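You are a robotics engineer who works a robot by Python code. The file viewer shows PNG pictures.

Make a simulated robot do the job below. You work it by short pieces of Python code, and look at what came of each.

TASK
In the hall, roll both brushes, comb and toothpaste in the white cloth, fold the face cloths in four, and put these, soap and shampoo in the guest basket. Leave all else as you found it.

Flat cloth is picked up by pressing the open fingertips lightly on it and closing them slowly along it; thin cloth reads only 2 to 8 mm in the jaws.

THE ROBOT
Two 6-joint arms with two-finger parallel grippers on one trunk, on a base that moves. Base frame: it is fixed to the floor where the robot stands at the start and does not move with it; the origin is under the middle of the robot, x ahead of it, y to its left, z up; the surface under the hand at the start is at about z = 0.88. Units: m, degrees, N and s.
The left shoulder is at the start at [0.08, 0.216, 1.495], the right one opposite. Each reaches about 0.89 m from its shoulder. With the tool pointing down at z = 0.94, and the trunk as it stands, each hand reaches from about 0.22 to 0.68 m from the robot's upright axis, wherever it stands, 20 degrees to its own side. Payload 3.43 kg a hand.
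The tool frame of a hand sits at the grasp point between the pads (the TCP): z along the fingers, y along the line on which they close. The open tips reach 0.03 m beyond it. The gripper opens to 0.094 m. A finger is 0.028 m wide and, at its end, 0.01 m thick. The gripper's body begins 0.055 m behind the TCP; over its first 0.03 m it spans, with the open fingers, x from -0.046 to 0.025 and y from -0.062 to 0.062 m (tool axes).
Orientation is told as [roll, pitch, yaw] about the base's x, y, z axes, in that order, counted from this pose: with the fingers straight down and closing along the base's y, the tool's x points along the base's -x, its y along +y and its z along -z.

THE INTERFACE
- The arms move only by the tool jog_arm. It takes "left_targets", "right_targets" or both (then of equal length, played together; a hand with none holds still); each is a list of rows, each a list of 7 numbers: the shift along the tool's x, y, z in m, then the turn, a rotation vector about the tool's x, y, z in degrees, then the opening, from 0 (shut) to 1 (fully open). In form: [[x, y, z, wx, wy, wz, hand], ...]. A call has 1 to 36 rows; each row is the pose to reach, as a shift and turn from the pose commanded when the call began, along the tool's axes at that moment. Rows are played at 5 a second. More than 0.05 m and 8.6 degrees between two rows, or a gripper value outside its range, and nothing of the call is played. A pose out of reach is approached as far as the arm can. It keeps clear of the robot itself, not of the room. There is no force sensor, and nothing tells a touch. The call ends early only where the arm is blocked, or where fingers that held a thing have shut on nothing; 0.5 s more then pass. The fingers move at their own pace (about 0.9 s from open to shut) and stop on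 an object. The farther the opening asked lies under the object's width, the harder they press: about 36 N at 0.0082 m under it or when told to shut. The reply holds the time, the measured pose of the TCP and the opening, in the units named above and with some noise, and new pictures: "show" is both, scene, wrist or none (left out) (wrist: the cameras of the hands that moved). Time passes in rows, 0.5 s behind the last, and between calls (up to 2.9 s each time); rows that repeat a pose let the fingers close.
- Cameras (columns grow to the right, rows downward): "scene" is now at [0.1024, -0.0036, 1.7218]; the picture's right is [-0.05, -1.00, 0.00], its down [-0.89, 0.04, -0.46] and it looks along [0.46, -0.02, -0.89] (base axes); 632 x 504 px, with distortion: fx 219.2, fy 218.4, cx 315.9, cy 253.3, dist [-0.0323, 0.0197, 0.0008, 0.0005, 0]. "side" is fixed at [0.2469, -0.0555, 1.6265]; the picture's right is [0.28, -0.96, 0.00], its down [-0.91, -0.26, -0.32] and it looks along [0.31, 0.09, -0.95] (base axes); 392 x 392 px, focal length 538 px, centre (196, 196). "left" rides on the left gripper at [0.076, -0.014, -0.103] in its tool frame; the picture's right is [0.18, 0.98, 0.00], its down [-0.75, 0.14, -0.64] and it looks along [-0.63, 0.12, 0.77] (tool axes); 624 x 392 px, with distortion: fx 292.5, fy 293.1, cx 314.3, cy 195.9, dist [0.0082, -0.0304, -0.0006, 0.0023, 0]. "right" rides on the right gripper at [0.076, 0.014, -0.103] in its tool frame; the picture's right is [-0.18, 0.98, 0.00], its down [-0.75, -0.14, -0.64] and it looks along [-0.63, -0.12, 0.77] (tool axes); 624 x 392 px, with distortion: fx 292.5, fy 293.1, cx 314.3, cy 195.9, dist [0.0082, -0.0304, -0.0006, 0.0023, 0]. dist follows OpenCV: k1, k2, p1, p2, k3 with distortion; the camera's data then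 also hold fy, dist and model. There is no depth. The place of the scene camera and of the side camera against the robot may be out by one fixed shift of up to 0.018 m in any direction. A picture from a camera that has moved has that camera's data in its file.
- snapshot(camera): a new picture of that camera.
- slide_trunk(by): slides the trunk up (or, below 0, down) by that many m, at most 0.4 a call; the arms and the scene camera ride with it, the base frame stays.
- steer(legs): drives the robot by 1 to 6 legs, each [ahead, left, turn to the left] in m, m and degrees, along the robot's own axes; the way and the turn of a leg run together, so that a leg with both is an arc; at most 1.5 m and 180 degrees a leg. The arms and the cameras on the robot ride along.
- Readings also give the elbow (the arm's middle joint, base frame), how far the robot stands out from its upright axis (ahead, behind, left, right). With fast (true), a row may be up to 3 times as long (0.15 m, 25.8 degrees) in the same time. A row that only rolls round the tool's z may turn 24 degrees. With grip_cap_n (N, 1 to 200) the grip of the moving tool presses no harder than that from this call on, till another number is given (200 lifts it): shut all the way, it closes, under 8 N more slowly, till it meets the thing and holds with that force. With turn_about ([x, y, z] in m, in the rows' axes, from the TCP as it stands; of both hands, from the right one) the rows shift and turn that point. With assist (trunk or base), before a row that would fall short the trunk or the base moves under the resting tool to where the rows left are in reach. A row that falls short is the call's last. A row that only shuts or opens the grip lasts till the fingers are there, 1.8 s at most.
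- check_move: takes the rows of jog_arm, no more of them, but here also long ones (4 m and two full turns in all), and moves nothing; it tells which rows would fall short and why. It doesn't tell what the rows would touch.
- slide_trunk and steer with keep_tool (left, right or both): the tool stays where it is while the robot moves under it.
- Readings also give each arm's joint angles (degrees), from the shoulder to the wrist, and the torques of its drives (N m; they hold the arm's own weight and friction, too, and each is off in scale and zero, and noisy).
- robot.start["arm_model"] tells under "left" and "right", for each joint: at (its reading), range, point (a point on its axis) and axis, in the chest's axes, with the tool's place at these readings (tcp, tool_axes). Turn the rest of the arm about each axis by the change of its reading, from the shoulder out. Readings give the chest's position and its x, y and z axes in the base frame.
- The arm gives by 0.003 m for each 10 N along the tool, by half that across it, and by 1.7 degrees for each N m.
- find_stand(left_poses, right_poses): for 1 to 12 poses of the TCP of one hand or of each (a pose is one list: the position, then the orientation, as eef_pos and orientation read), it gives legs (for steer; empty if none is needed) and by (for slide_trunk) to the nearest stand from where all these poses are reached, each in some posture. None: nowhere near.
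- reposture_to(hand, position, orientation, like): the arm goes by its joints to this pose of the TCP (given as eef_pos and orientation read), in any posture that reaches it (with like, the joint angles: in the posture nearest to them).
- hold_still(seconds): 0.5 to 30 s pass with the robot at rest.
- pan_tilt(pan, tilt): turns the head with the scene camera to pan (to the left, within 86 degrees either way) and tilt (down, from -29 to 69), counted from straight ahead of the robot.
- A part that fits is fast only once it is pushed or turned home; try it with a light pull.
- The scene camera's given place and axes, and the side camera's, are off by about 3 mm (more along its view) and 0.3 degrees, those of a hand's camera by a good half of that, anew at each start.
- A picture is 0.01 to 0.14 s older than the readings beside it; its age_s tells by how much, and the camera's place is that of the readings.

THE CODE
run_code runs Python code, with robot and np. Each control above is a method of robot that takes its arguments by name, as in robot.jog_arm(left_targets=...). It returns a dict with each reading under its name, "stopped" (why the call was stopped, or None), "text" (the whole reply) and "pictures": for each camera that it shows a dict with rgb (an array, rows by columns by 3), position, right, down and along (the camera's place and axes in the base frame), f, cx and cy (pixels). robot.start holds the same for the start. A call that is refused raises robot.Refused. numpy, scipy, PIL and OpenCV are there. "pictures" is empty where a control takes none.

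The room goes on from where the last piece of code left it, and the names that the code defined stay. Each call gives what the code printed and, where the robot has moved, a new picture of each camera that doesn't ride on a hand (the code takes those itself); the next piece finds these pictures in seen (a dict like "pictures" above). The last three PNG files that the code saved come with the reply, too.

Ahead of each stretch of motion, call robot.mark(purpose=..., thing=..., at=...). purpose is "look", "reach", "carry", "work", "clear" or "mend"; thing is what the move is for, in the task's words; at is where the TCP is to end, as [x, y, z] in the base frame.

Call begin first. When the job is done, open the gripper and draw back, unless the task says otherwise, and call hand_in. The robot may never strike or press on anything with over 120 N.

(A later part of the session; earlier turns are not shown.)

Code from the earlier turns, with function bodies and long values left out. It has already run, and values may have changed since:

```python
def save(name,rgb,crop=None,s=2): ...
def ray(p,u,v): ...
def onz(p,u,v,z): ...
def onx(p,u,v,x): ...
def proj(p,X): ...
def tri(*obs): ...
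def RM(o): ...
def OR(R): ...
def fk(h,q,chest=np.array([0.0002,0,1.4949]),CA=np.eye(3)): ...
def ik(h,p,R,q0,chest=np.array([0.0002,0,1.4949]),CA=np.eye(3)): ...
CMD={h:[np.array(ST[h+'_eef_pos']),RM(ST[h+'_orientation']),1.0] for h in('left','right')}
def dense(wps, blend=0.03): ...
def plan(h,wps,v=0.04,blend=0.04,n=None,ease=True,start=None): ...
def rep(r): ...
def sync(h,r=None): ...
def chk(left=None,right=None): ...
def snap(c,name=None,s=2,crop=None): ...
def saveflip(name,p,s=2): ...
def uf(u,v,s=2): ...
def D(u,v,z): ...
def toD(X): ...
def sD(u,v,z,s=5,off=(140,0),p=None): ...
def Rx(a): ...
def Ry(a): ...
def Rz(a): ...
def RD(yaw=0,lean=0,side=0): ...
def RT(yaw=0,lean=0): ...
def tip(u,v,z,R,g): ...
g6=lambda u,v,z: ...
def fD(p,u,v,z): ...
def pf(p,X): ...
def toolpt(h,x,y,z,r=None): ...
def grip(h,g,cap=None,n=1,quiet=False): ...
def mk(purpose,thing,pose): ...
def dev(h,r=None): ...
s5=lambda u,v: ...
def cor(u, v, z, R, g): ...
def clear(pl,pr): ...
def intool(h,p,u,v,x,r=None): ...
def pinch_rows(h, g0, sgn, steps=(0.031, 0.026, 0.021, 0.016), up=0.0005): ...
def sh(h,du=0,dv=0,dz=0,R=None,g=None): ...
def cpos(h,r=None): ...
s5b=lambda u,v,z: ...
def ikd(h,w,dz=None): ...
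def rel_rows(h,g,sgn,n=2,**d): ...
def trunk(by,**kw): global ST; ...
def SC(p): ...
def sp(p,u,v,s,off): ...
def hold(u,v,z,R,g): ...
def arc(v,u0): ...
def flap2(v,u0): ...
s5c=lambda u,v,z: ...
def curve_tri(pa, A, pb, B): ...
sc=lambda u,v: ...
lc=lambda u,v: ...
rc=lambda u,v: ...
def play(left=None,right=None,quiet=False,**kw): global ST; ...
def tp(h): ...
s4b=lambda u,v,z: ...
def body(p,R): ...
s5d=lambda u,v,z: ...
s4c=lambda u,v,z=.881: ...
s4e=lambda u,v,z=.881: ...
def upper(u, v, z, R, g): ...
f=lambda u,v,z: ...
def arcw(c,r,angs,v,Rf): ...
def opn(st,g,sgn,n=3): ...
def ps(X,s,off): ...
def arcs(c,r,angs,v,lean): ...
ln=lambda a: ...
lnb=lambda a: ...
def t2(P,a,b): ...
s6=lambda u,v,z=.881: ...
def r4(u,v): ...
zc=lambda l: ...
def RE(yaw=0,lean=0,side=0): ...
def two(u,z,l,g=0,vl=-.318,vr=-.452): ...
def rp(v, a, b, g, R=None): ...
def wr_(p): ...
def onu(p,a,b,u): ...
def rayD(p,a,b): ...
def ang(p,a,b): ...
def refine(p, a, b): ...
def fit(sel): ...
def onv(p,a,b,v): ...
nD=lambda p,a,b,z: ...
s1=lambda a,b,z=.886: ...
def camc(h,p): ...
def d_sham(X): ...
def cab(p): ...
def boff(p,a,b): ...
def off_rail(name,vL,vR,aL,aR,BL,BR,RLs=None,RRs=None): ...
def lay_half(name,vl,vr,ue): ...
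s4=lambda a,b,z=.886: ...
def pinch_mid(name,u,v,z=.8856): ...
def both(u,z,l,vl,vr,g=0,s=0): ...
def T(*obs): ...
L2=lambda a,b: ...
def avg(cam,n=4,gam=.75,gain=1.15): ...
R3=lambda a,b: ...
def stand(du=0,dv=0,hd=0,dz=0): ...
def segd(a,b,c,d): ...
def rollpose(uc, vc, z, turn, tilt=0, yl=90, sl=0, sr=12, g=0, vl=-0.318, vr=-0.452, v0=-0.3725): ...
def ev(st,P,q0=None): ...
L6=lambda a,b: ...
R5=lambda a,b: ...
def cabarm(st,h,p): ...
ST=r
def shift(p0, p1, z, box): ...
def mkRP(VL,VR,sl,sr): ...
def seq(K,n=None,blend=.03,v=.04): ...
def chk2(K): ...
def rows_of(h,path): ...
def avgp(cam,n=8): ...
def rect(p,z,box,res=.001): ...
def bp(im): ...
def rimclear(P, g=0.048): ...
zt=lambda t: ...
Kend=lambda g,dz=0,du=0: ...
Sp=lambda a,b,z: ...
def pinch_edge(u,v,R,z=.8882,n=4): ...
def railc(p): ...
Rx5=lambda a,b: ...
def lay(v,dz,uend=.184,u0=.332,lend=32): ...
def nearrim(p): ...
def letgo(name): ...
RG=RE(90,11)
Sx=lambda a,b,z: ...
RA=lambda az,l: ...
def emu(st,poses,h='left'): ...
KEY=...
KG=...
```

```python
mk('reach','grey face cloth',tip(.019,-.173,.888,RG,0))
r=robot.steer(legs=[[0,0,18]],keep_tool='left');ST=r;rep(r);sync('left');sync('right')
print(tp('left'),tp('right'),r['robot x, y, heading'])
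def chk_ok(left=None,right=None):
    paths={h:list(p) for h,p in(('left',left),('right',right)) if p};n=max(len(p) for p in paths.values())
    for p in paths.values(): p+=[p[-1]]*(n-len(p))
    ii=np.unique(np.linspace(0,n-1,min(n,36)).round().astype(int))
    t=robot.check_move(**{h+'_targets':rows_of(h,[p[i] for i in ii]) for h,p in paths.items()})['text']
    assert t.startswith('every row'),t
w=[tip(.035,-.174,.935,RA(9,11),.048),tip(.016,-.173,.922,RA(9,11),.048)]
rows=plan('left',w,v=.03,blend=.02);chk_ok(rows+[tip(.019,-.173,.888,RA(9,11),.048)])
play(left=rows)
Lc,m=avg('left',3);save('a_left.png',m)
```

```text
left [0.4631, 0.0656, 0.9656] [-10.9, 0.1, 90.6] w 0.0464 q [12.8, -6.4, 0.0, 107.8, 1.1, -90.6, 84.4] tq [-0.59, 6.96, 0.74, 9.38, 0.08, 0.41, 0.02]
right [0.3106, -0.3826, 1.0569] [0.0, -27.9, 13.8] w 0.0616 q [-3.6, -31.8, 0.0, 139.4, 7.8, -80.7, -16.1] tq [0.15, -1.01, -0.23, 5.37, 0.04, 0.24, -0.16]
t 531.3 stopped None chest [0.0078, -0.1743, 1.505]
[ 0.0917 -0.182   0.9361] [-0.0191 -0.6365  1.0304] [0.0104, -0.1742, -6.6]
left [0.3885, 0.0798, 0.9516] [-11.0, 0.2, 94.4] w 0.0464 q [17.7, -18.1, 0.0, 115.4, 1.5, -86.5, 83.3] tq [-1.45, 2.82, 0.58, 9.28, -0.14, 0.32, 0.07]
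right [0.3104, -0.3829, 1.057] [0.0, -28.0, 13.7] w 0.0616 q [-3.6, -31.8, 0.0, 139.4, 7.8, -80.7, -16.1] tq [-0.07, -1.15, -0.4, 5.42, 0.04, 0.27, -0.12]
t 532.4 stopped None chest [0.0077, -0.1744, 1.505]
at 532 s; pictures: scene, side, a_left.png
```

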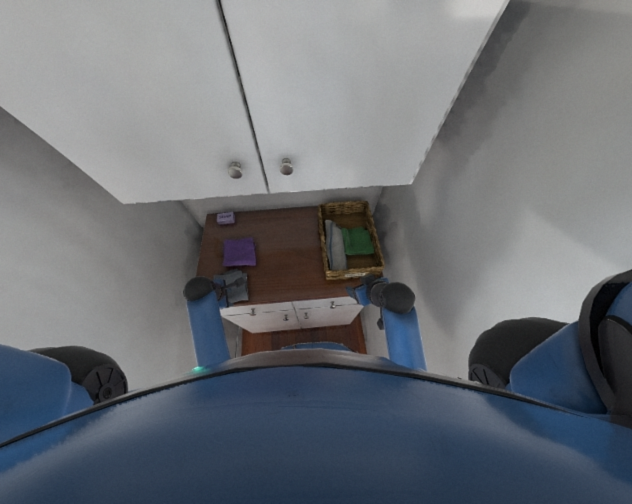

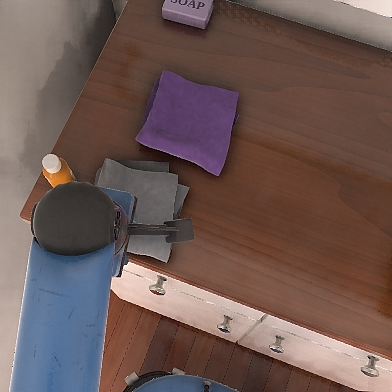

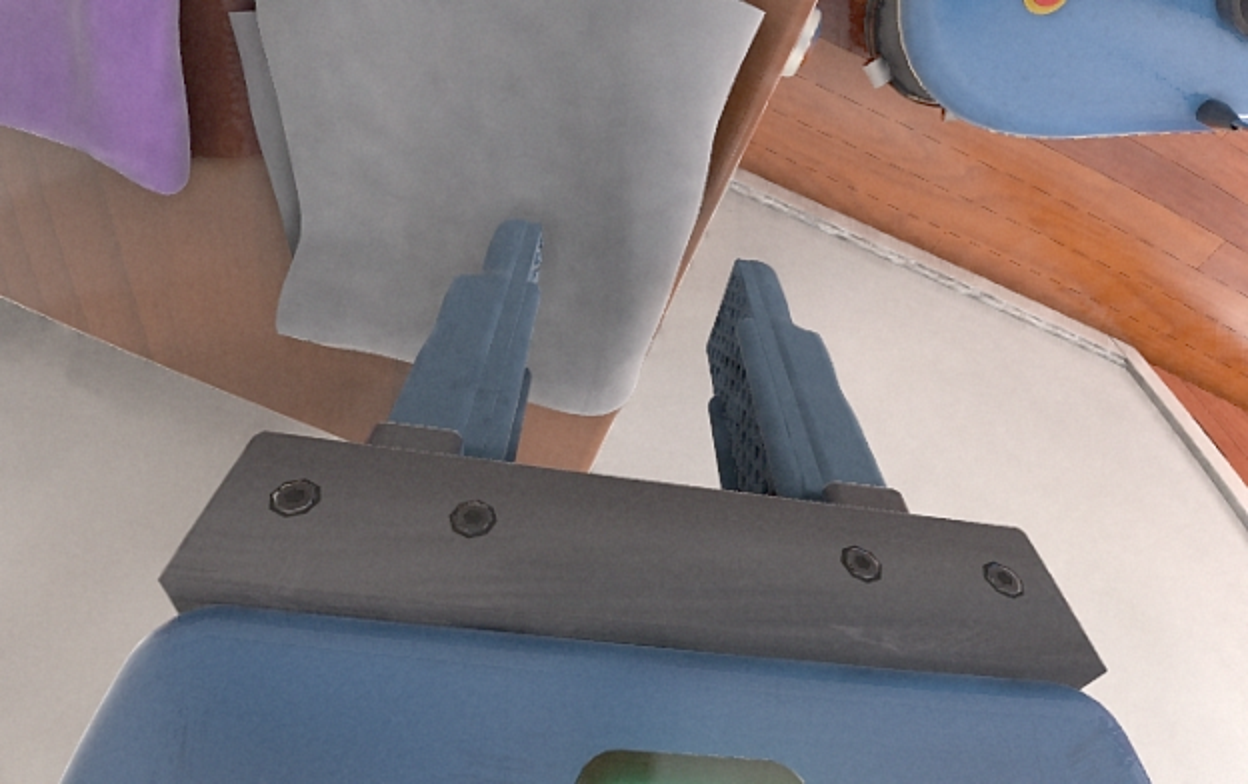

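```python
print('nose',[nD(Lc,a,b,.893)[:2] for a,b in[(764,12),(722,120),(700,205),(672,290),(640,370),(612,412)]])
print('table edge',[nD(Lc,a,b,.878)[:2] for a,b in[(815,3),(740,170),(690,265),(592,465)]])
print('left edge',[nD(Lc,a,b,.895)[:2] for a,b in[(580,416),(400,360),(278,332)]],'far',[nD(Lc,a,b,.89)[:2] for a,b in[(257,3),(300,200),(230,13)]])
```

```text
nose [array([ 0.0126, -0.2378]), array([ 0.0116, -0.2133]), array([ 0.0079, -0.1912]), array([ 0.0051, -0.1637]), array([ 0.0037, -0.1308]), array([ 0.0065, -0.1083])]
table edge [array([ 0.0015, -0.2427]), array([ 0.0006, -0.1997]), array([ 0.002 , -0.1665]), array([ 0.0039, -0.0624])]
left edge [array([ 0.0168, -0.1024]), array([ 0.0863, -0.0951]), array([ 0.134 , -0.0851])] far [array([ 0.1395, -0.194 ]), array([ 0.1274, -0.1404]), array([ 0.1479, -0.1887])]
at 532 s; pictures: none, as the robot has not moved
```

```python
def pinch_edge(u,v,R,z=.8882,n=4):
    rows=plan('left',[tip(u,v,z,R,.048)],n=n)
    for g,dz in((.042,.0003),(.036,.0008),(.03,.0013),(.023,.0018),(0,.0023),(0,.0023)): rows.append(tip(u,v,z+dz,R,g))
    chk_ok(rows);play(left=rows,quiet=True,grip_cap_n=25);print(dev('left'),ST['left_width'])
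pinch_edge(.024,-.169,RA(9,11))
Lc,m=avg('left',2);save('a_left.png',m)
```

```text
(array([-0.2473, -0.1261,  2.6512]), array([-0.1, -0. ,  0.1])) 0.0109
at 536 s; pictures: scene, side, a_left.png
```

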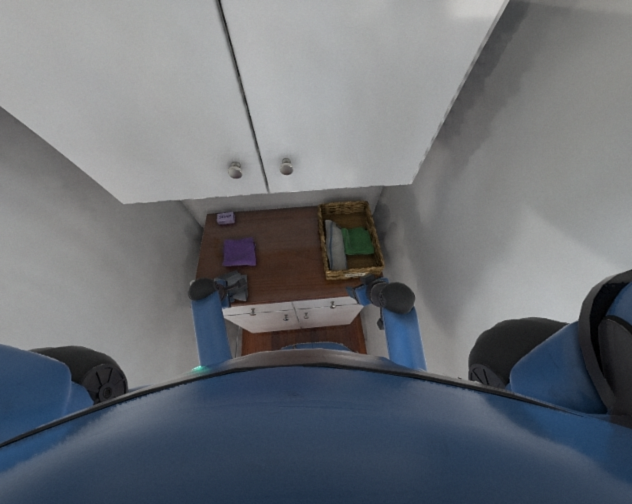

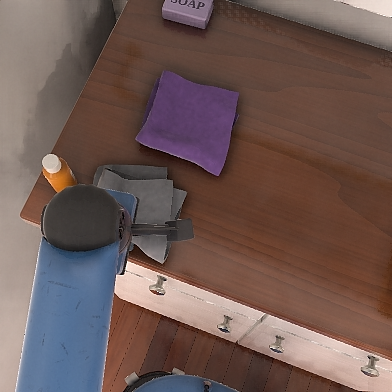

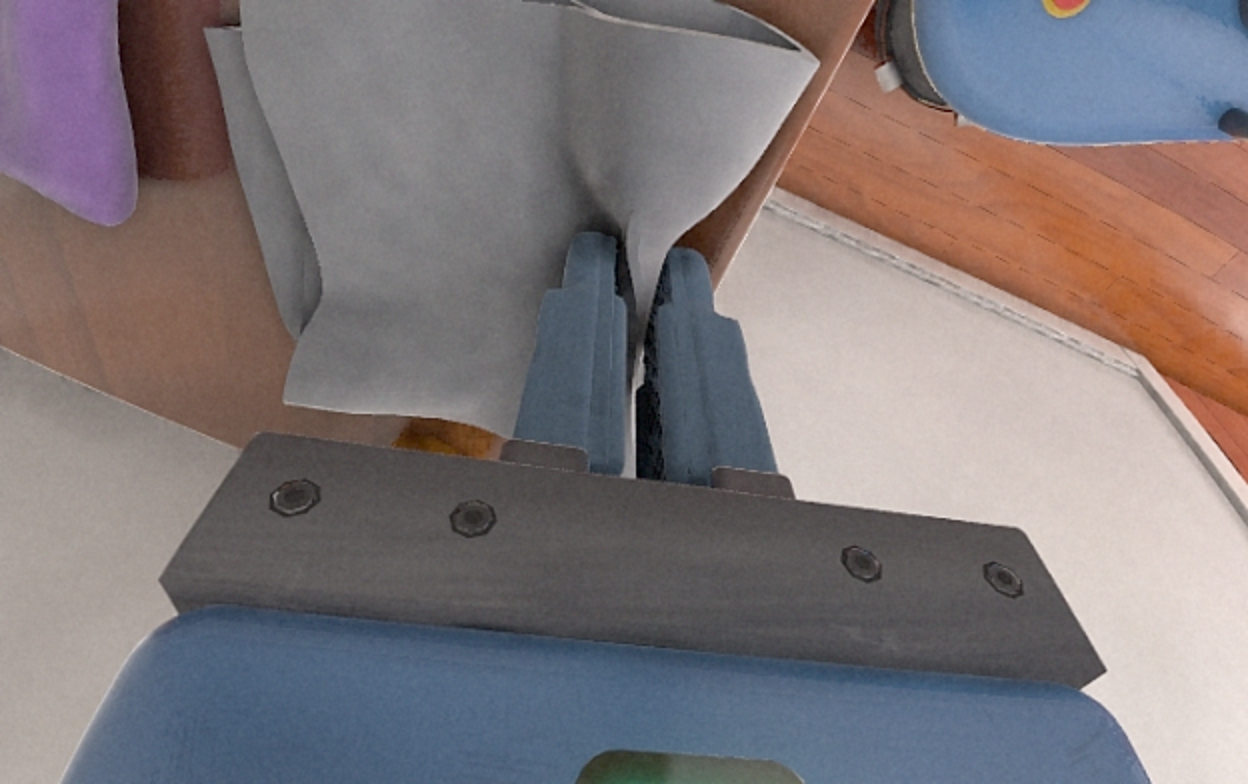

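```python
w=[tip(.031,-.169,.925,RA(9,16),0),tip(.06,-.172,.975,RA(8,24),0),tip(.09,-.19,1.025,RA(8,31),0)]
rows=plan('left',w,v=.022,blend=.03);chk_ok(rows)
mk('carry','grey face cloth',tip(.185,-.697,.927,RE(90,32),0))
play(left=rows)
Lc=snap('left','a_left.png');Rc=snap('right','a_right.png');S3=snap('side');save('a_side.png',S3['rgb'],(20,60,260,300),4)
```

```text
left [0.4514, 0.0566, 1.0507] [-30.8, -0.1, 93.9] w 0.0094 q [11.0, -17.6, 0.0, 128.5, 0.2, -80.1, 89.4] tq [-0.1, 3.02, 0.55, 9.8, 0.07, 0.95, 0.0]
right [0.3105, -0.3828, 1.057] [0.0, -27.9, 13.8] w 0.0616 q [-3.6, -31.8, 0.0, 139.4, 7.8, -80.7, -16.1] tq [0.17, -0.82, -0.26, 5.36, 0.05, 0.23, -0.14]
t 538.4 stopped None chest [0.0079, -0.1743, 1.505]
at 540 s; pictures: scene, side, a_left.png, a_right.png, a_side.png
```

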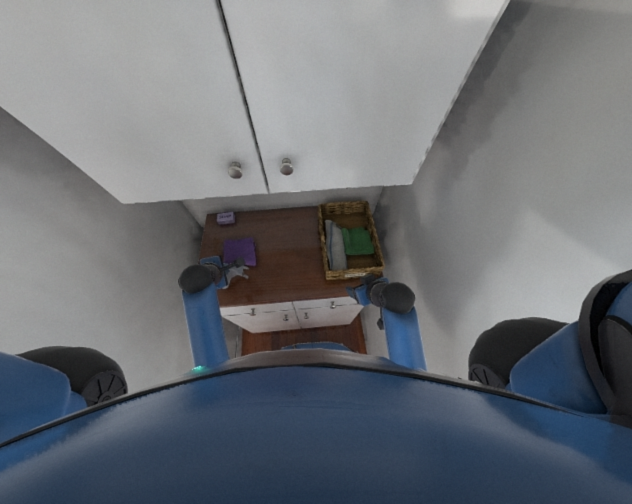

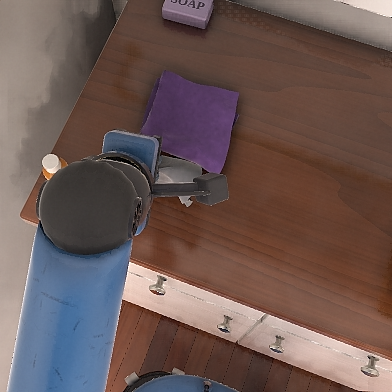

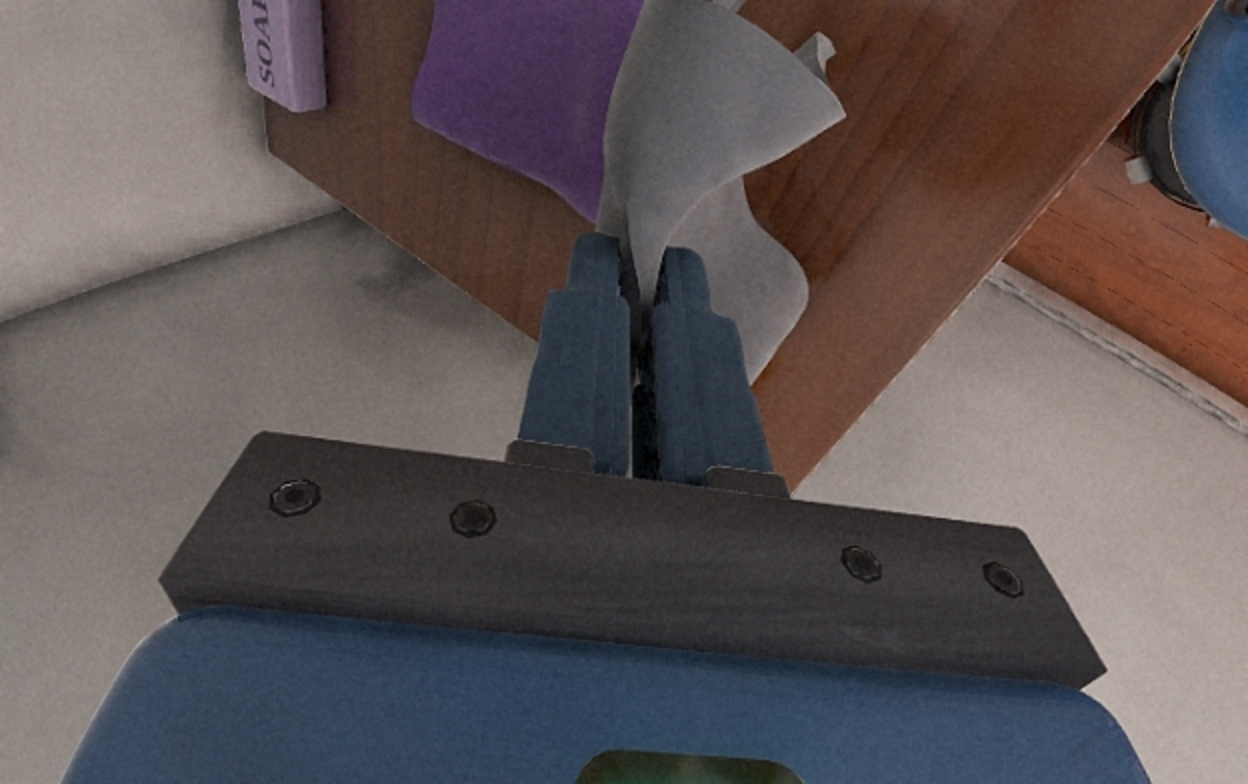

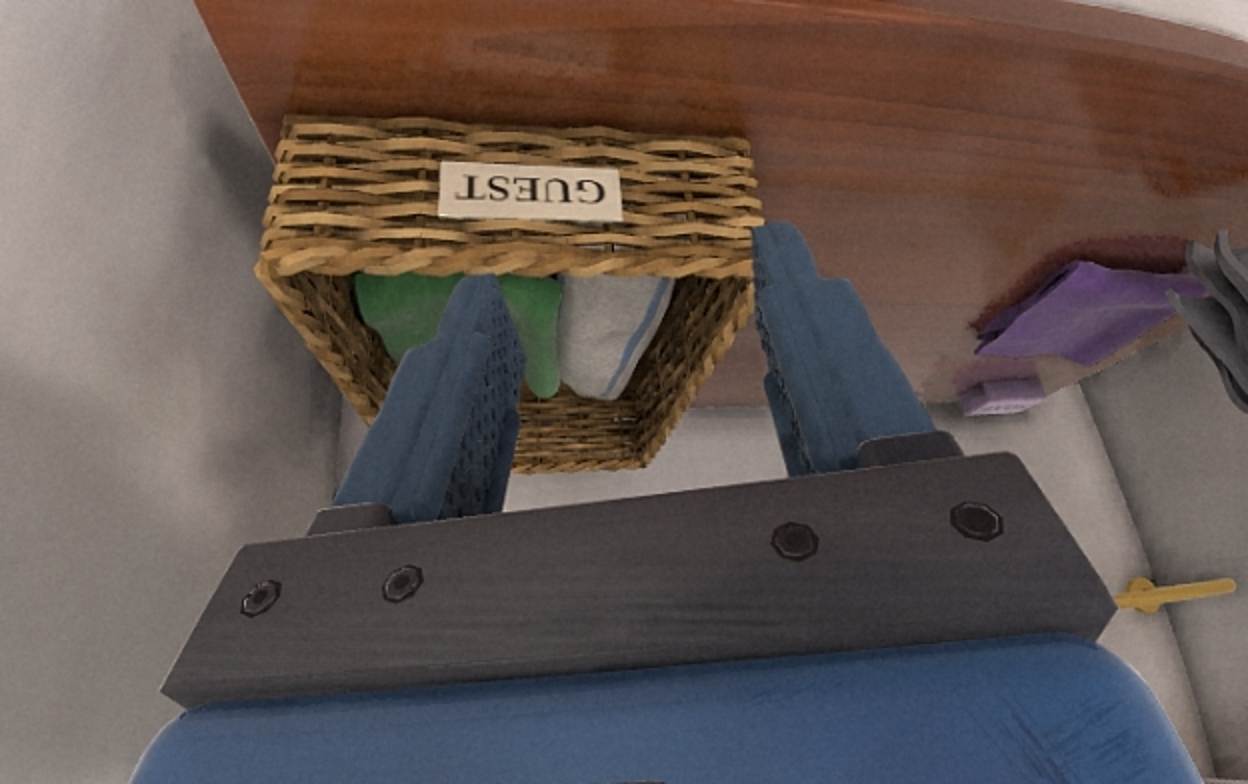

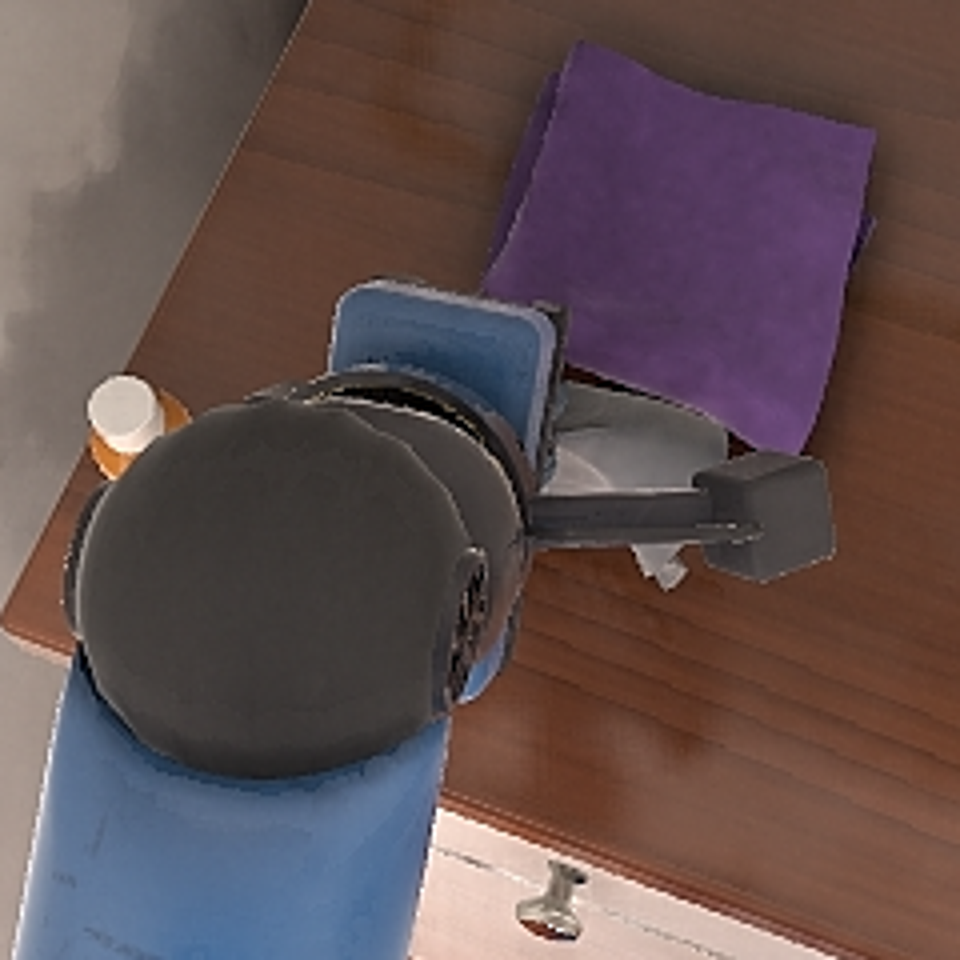

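```python
w=[tip(.12,-.215,1.065,RA(6,36),0),tip(.19,-.33,1.088,RA(2,39),0),tip(.235,-.46,1.094,RE(90,40),0)]
rows=plan('left',w,v=.03,blend=.05);chk_ok(rows)
SN=(np.array(ST['chest position']),np.array(ST['chest axes']).T);print(min(cabarm(SN,'left',p) for p in rows))
play(left=rows,quiet=True)
r=robot.steer(legs=[[0,0,-17.8]],keep_tool='left');ST=r;rep(r);sync('left');sync('right')
print(tp('left'),tp('right'),r['robot x, y, heading'])
SS=(np.array(ST['chest position']),np.array(ST['chest axes']).T)
w=[tip(.24,-.53,1.096,RE(90,41),0),tip(.245,-.66,1.096,RE(90,41),0),tip(.265,-.692,1.088,RE(90,41),0),tip(.305,-.694,1.062,RE(90,42),0)]
rows=plan('left',w,v=.028,blend=.05);chk_ok(rows);print(min(cabarm(SS,'left',p) for p in rows),min(railc(p) for p in rows))
play(left=rows)
Lc=snap('left','a_left.png');Rc,m=avg('right',1);save('a_right.png',m,(240,110,480,270),5)
```

```text
0.088
left [0.5723, -0.2178, 1.1169] [-40.0, -0.1, 85.8] w 0.0094 q [-12.0, 1.2, 0.0, 119.5, -19.9, -85.6, 117.0] tq [-0.46, 9.69, 0.49, 10.03, -0.47, 0.81, -0.04]
right [0.2338, -0.4643, 1.0569] [0.0, -27.9, -3.8] w 0.0616 q [-3.6, -31.8, 0.0, 139.4, 7.8, -80.7, -16.1] tq [-0.05, -0.6, -0.37, 5.35, 0.02, 0.23, -0.12]
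t 547.3 stopped None chest [0.008, -0.1744, 1.505]
[ 0.2354 -0.4568  1.0939] [-0.0889 -0.7279  1.0304] [0.0058, -0.1742, -24.0]
0.06 0.072
left [0.6228, -0.4591, 1.0842] [-41.8, 0.2, 85.5] w 0.009 q [-30.0, 31.7, 0.0, 68.7, -31.9, -73.0, 141.5] tq [-0.98, 18.18, 0.63, 10.35, -0.86, 0.72, -0.03]
right [0.2337, -0.4644, 1.0568] [0.0, -27.9, -3.8] w 0.0616 q [-3.6, -31.8, 0.0, 139.4, 7.8, -80.7, -16.1] tq [0.14, -0.32, -0.43, 5.39, 0.05, 0.21, -0.16]
t 550.4 stopped None chest [0.008, -0.1746, 1.505]
at 551 s; pictures: scene, side, a_left.png, a_right.png
```

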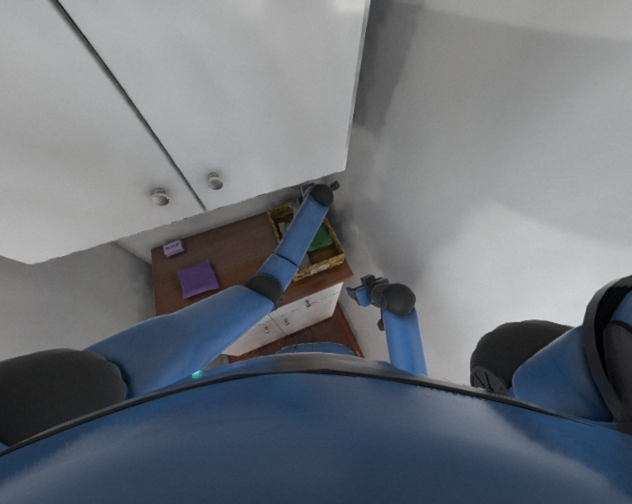

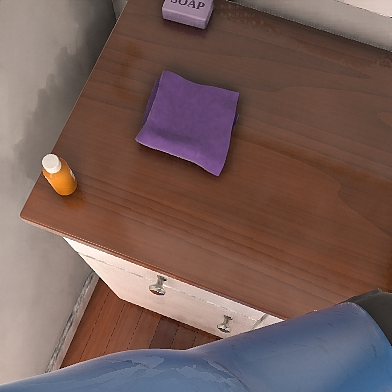

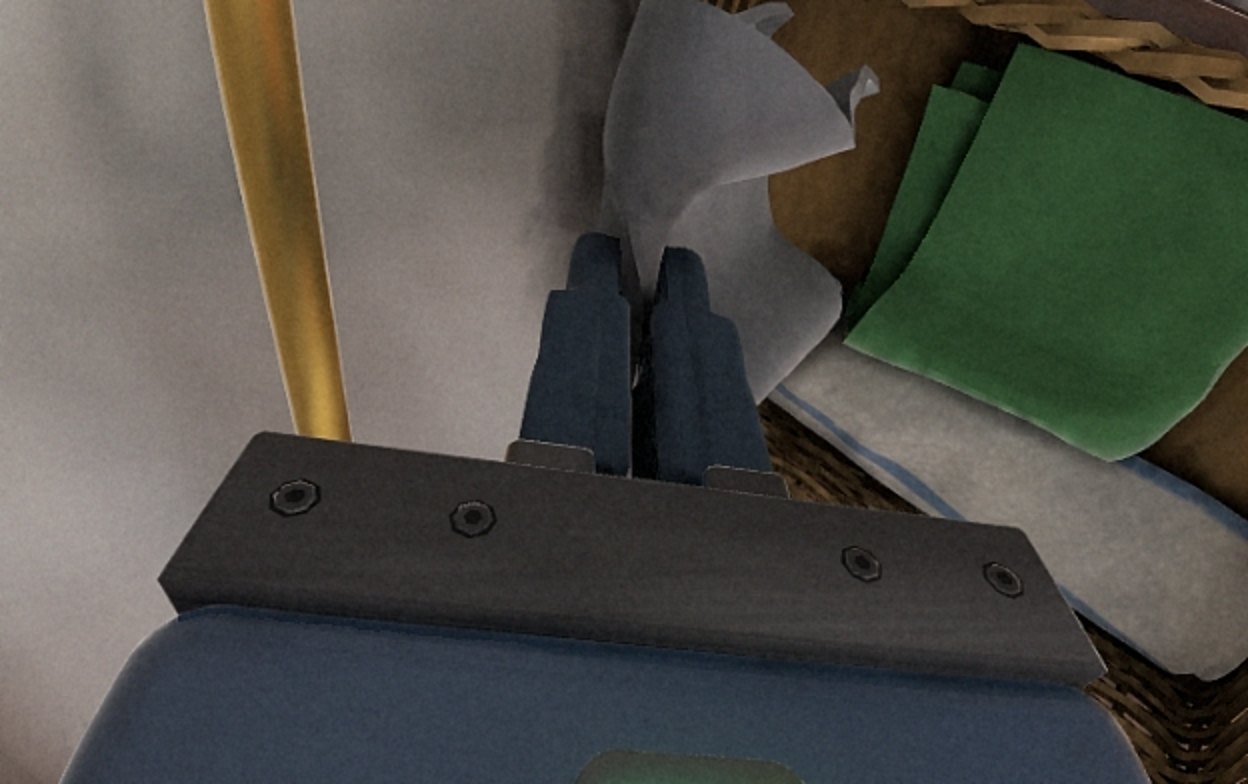

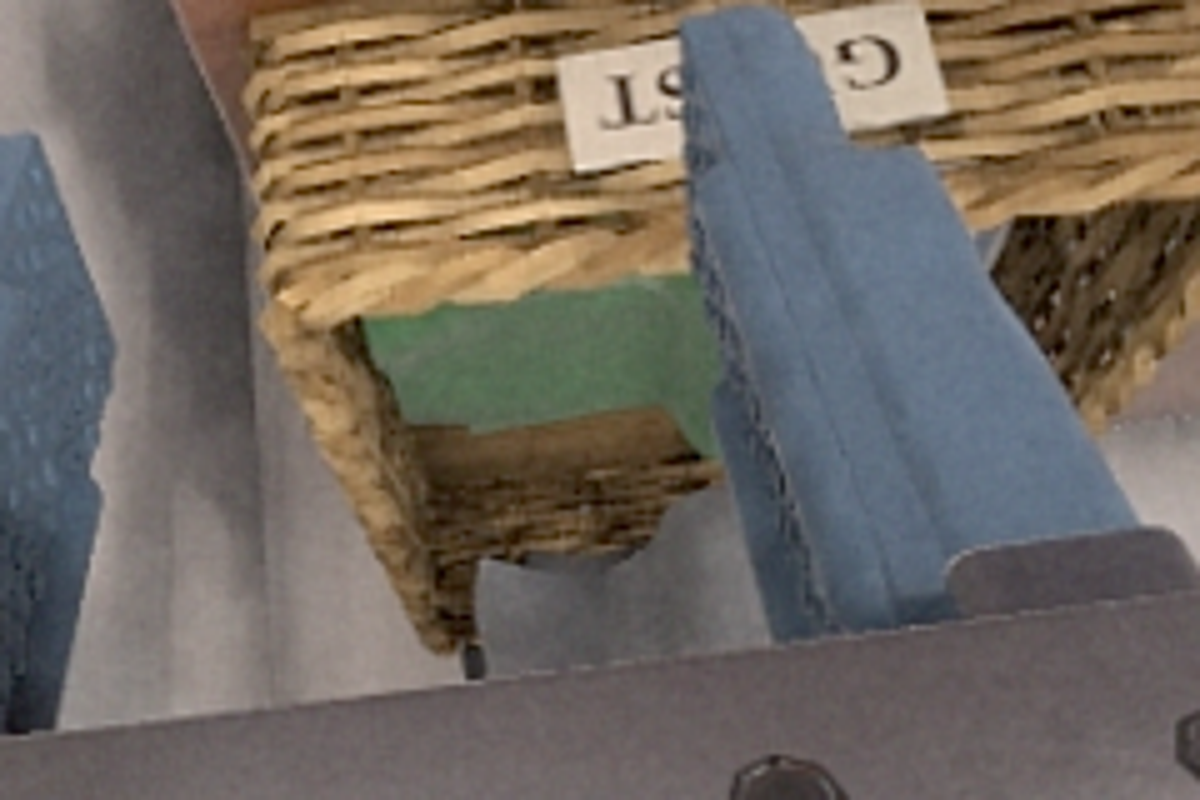

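```python
print('green',[nD(Lc,a,b,z) for a,b,z in[(1020,43,.902),(932,85,.898),(965,62,.893),(845,343,.922),(1112,462,.912),(1240,355,.903)]])
print('right near corner',T(L2(875,72),Rx5(480,560)))
print('left flute',T(L2(840,295),Rx5(700,495)))
print('far corner',T(L2(790,10),Rx5(465,647)))
```

```text
green [array([ 0.2782, -0.7597,  0.902 ]), array([ 0.3014, -0.7387,  0.898 ]), array([ 0.2949, -0.7487,  0.893 ]), array([ 0.281 , -0.6366,  0.922 ]), array([ 0.1723, -0.6424,  0.912 ]), array([ 0.1645, -0.6954,  0.903 ])]
right near corner (array([ 0.306, -0.743,  0.951]), [0.0004, 0.0004])
left flute (array([ 0.288, -0.663,  0.942]), [0.0021, 0.0021])
far corner (array([ 0.329, -0.754,  0.977]), [0.0008, 0.0008])
at 551 s; pictures: none, as the robot has not moved
```

```python
def lay2(v,dz,u0,uend,lend=30):
    k=uend-.168
    return [tip(u0,v+.003,1.032+dz,RE(90,41),0),tip(u0-.01,v+.002,1.018+dz,RE(90,40),0),tip(.275+k,v,1.0+dz,RE(90,38),0),tip(.245+k,v,.98+dz,RE(90,36),0),tip(.212+k,v,.955+dz,RE(90,34),0),tip(.188+k,v,.937+dz,RE(90,32),0),tip(uend,v,.927+dz,RE(90,lend),0)]
w=lay2(-.696,0,.316,.168);rows=plan('left',w,v=.018,blend=.012);chk_ok(rows)
print(len(rows),min(railc(p) for p in rows),min(nearrim(p) for p in rows),min(ev(SS,(p,CMD['right']))[1] for p in rows[-3:]))
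play(left=rows)
Lc,m=avg('left',2);save('a_left.png',m);SCN,m=avg('scene',3);save('a_scene.png',m,(255,185,355,290),10)
```

```text
13 0.053 0.01 0.175
left [0.4904, -0.4522, 0.9535] [-29.8, 0.0, 85.7] w 0.009 q [-39.1, 22.3, 0.0, 65.0, -26.5, -72.6, 153.6] tq [-0.66, 15.71, 0.46, 8.88, -0.33, 0.37, 0.01]
right [0.2337, -0.4643, 1.0569] [0.0, -27.9, -3.8] w 0.0616 q [-3.6, -31.8, 0.0, 139.4, 7.8, -80.7, -16.1] tq [0.08, -0.88, -0.33, 5.37, 0.05, 0.23, -0.13]
t 555.4 stopped None chest [0.0079, -0.1745, 1.505]
at 555 s; pictures: scene, side, a_left.png, a_scene.png
```

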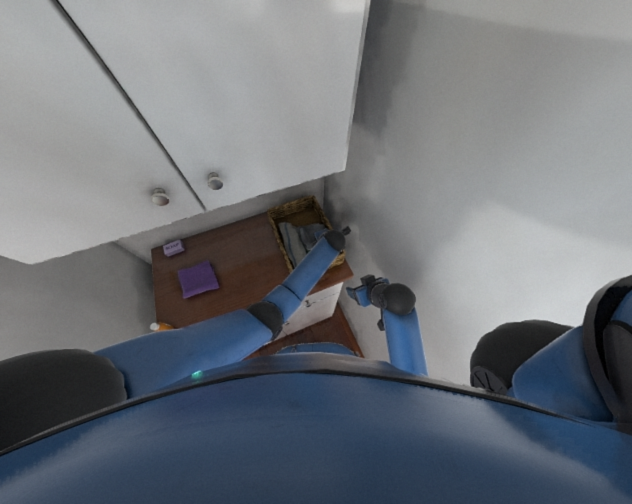

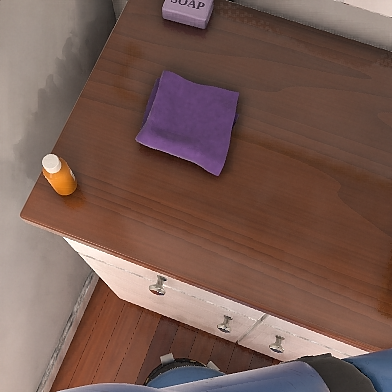

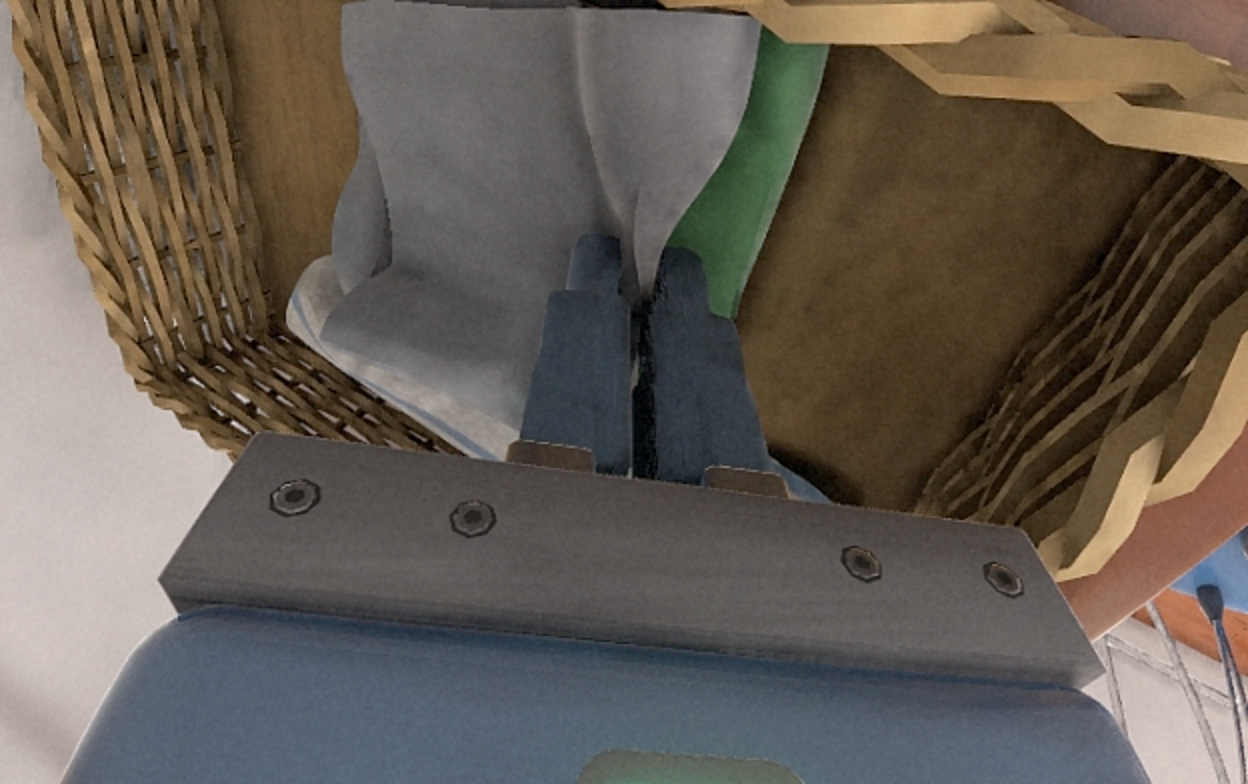

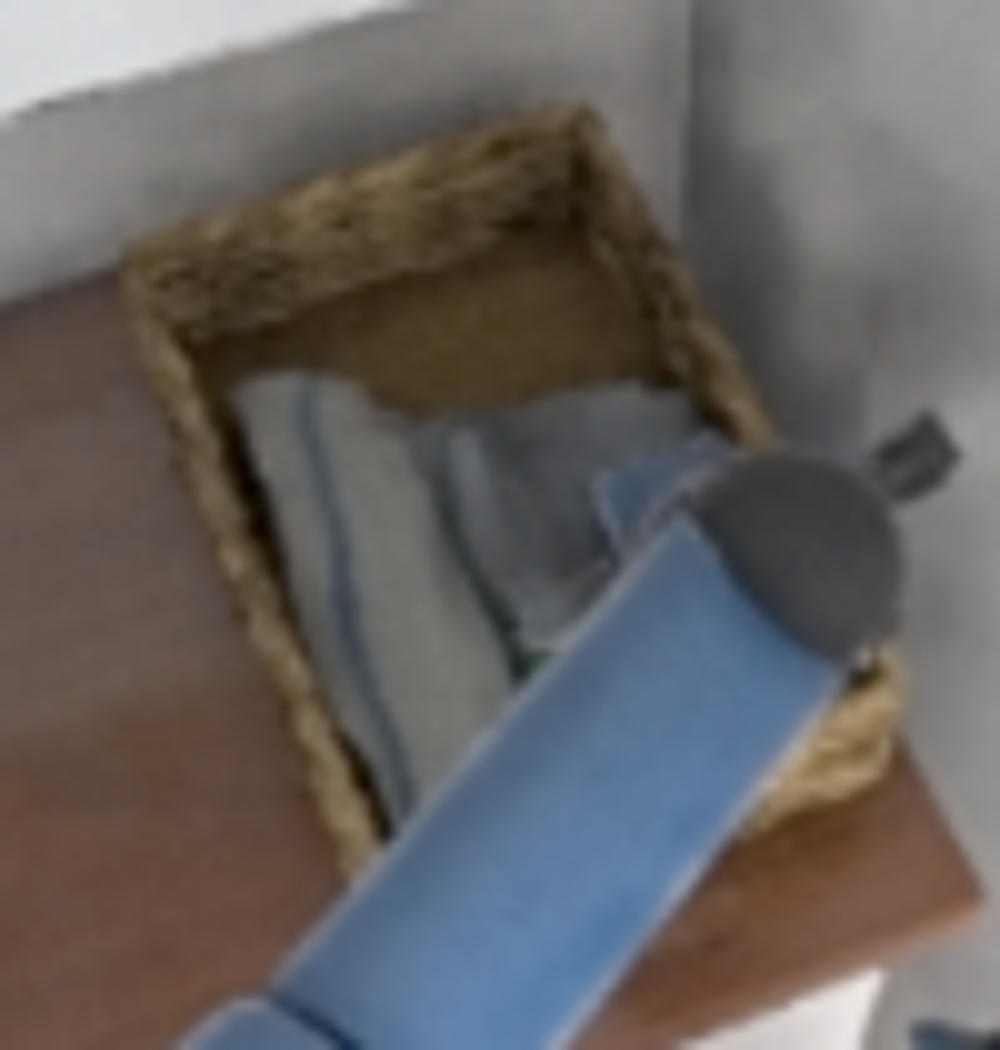

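```python
print('green nose',[nD(Lc,a,b,.898) for a,b in[(828,50),(790,180),(738,315)]])
def letgo(name,dv=.015):
    p,R,_=CMD['left'];u,v,z=toD(p+.03*R[:,2])
    rows=[(p,R,g/.094) for g in(.016,.026,.028,.028)]
    w=[tip(u-.014,v,z+.03,RE(90,28),.028),tip(u,v+.003,max(z+.07,1.0),RE(90,22),.036),tip(u+.025,v+dv,max(z+.085,1.012),RE(90,18),.044)]
    rows+=plan('left',w,v=.03,blend=.02,start=rows[-1]);chk_ok(rows)
    print(min(nearrim(p) for p in rows),min(cabarm(SS,'left',p) for p in rows))
    mk('clear',name,w[-1]);play(left=rows,quiet=True)
letgo('grey face cloth')
Lc,m=avg('left',3);save('a_left.png',m);SCN,m=avg('scene',3);save('a_scene.png',m,(255,185,355,290),10)
```

```text
green nose [array([ 0.146 , -0.7567,  0.898 ]), array([ 0.1441, -0.7282,  0.898 ]), array([ 0.1448, -0.6878,  0.898 ])]
0.01 0.077
at 558 s; pictures: scene, side, a_left.png, a_scene.png
```

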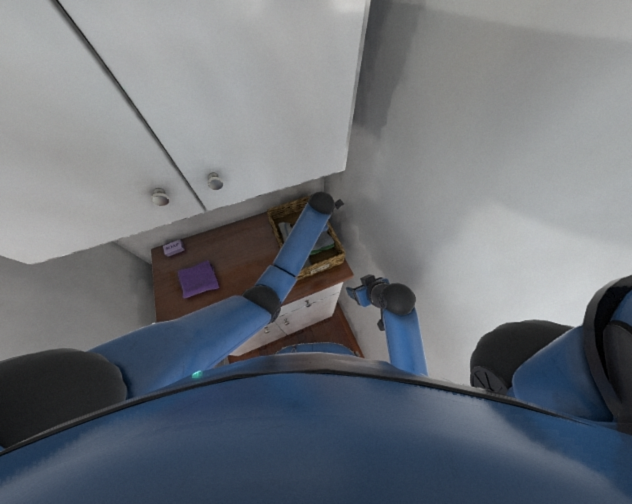

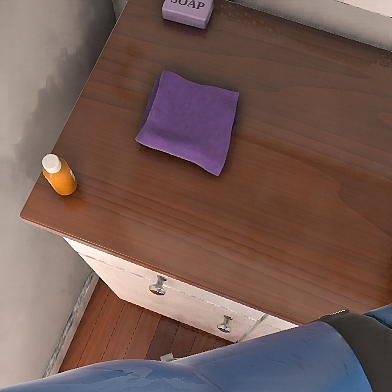

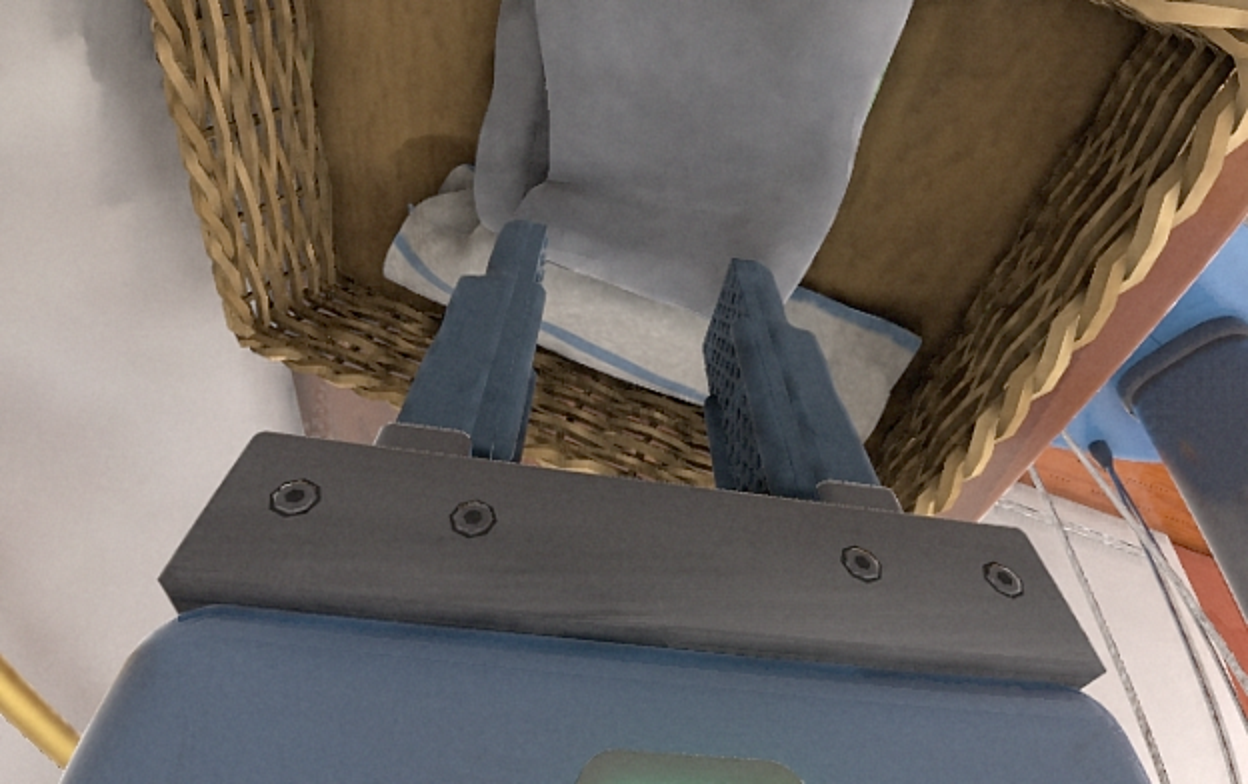

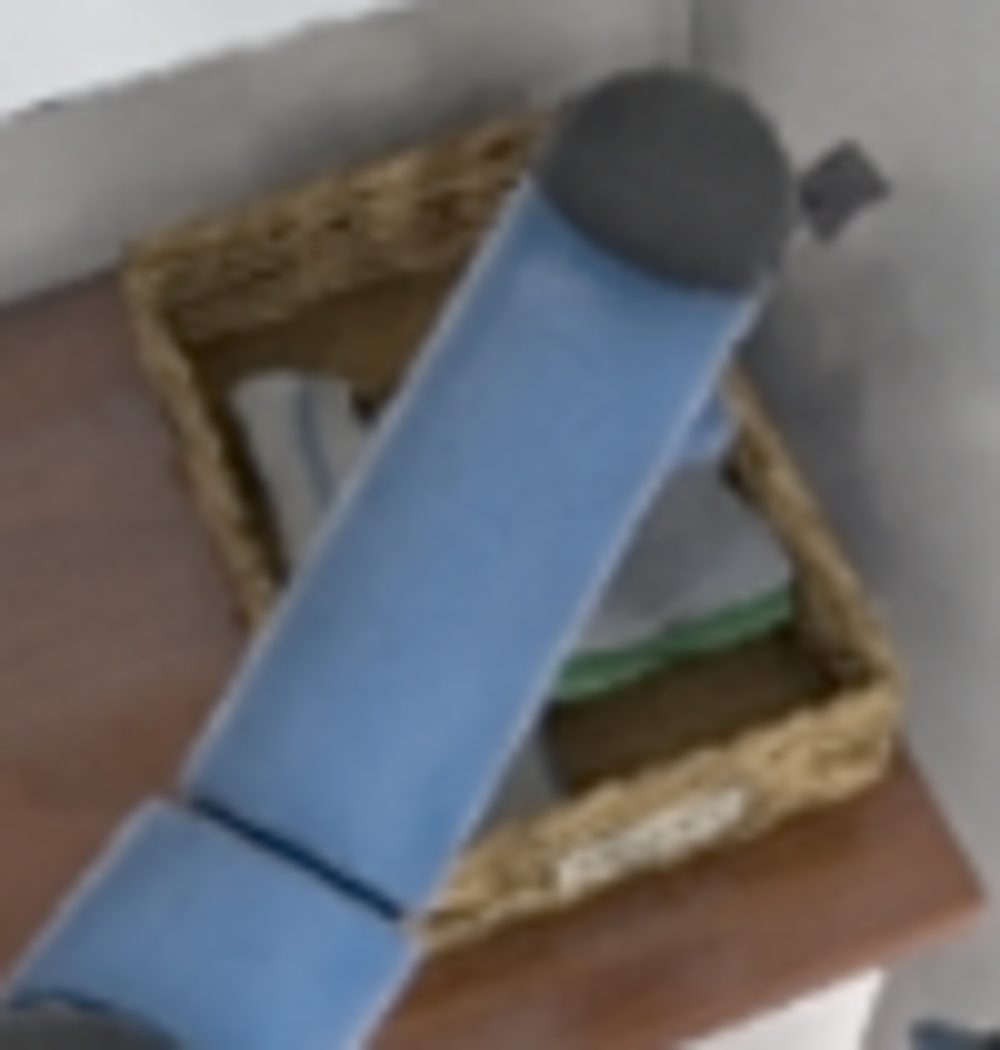

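```python
print('grey nose',[nD(Lc,a,b,.92) for a,b in[(912,3),(865,125),(835,225),(790,295)]],'far',[nD(Lc,a,b,.91) for a,b in[(500,3),(478,160),(490,230),(538,3),(548,150)]])
RG=RA(2,11)
w=[tip(.19,-.52,1.01,RE(90,14),.046),tip(.18,-.30,.985,RG,.048),tip(.178,-.21,.955,RG,.048),tip(.178,-.191,.925,RG,.048)]
rows=plan('left',w,v=.045,blend=.06);chk_ok(rows);print(len(rows),min(cabarm(SS,'left',p) for p in rows))
mk('reach','purple face cloth',tip(.181,-.19,.888,RG,0))
play(left=rows)
Lc,m=avg('left',2);save('a_left.png',m);SCN,m=avg('scene',8);save('a_scene.png',m,(255,185,355,290),10)
```

```text
grey nose [array([ 0.1469, -0.7514,  0.92  ]), array([ 0.146 , -0.7165,  0.92  ]), array([ 0.1421, -0.6822,  0.92  ]), array([ 0.1475, -0.6504,  0.92  ])] far [array([ 0.2851, -0.7218,  0.91  ]), array([ 0.2926, -0.6617,  0.91  ]), array([ 0.2858, -0.6311,  0.91  ]), array([ 0.2699, -0.7249,  0.91  ]), array([ 0.2607, -0.6746,  0.91  ])]
13 0.069
left [0.5473, 0.0498, 0.9544] [-10.9, 0.3, 87.6] w 0.0472 q [34.5, -1.7, 0.0, 100.9, 2.7, -88.6, 77.4] tq [-1.22, 7.75, 0.53, 9.92, -0.02, 0.34, 0.04]
right [0.2337, -0.4643, 1.0569] [0.0, -27.9, -3.8] w 0.0616 q [-3.6, -31.8, 0.0, 139.4, 7.8, -80.7, -16.1] tq [-0.04, -0.67, -0.3, 5.23, 0.02, 0.25, -0.12]
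t 561.2 stopped None chest [0.0079, -0.1745, 1.505]
at 561 s; pictures: scene, side, a_left.png, a_scene.png
```

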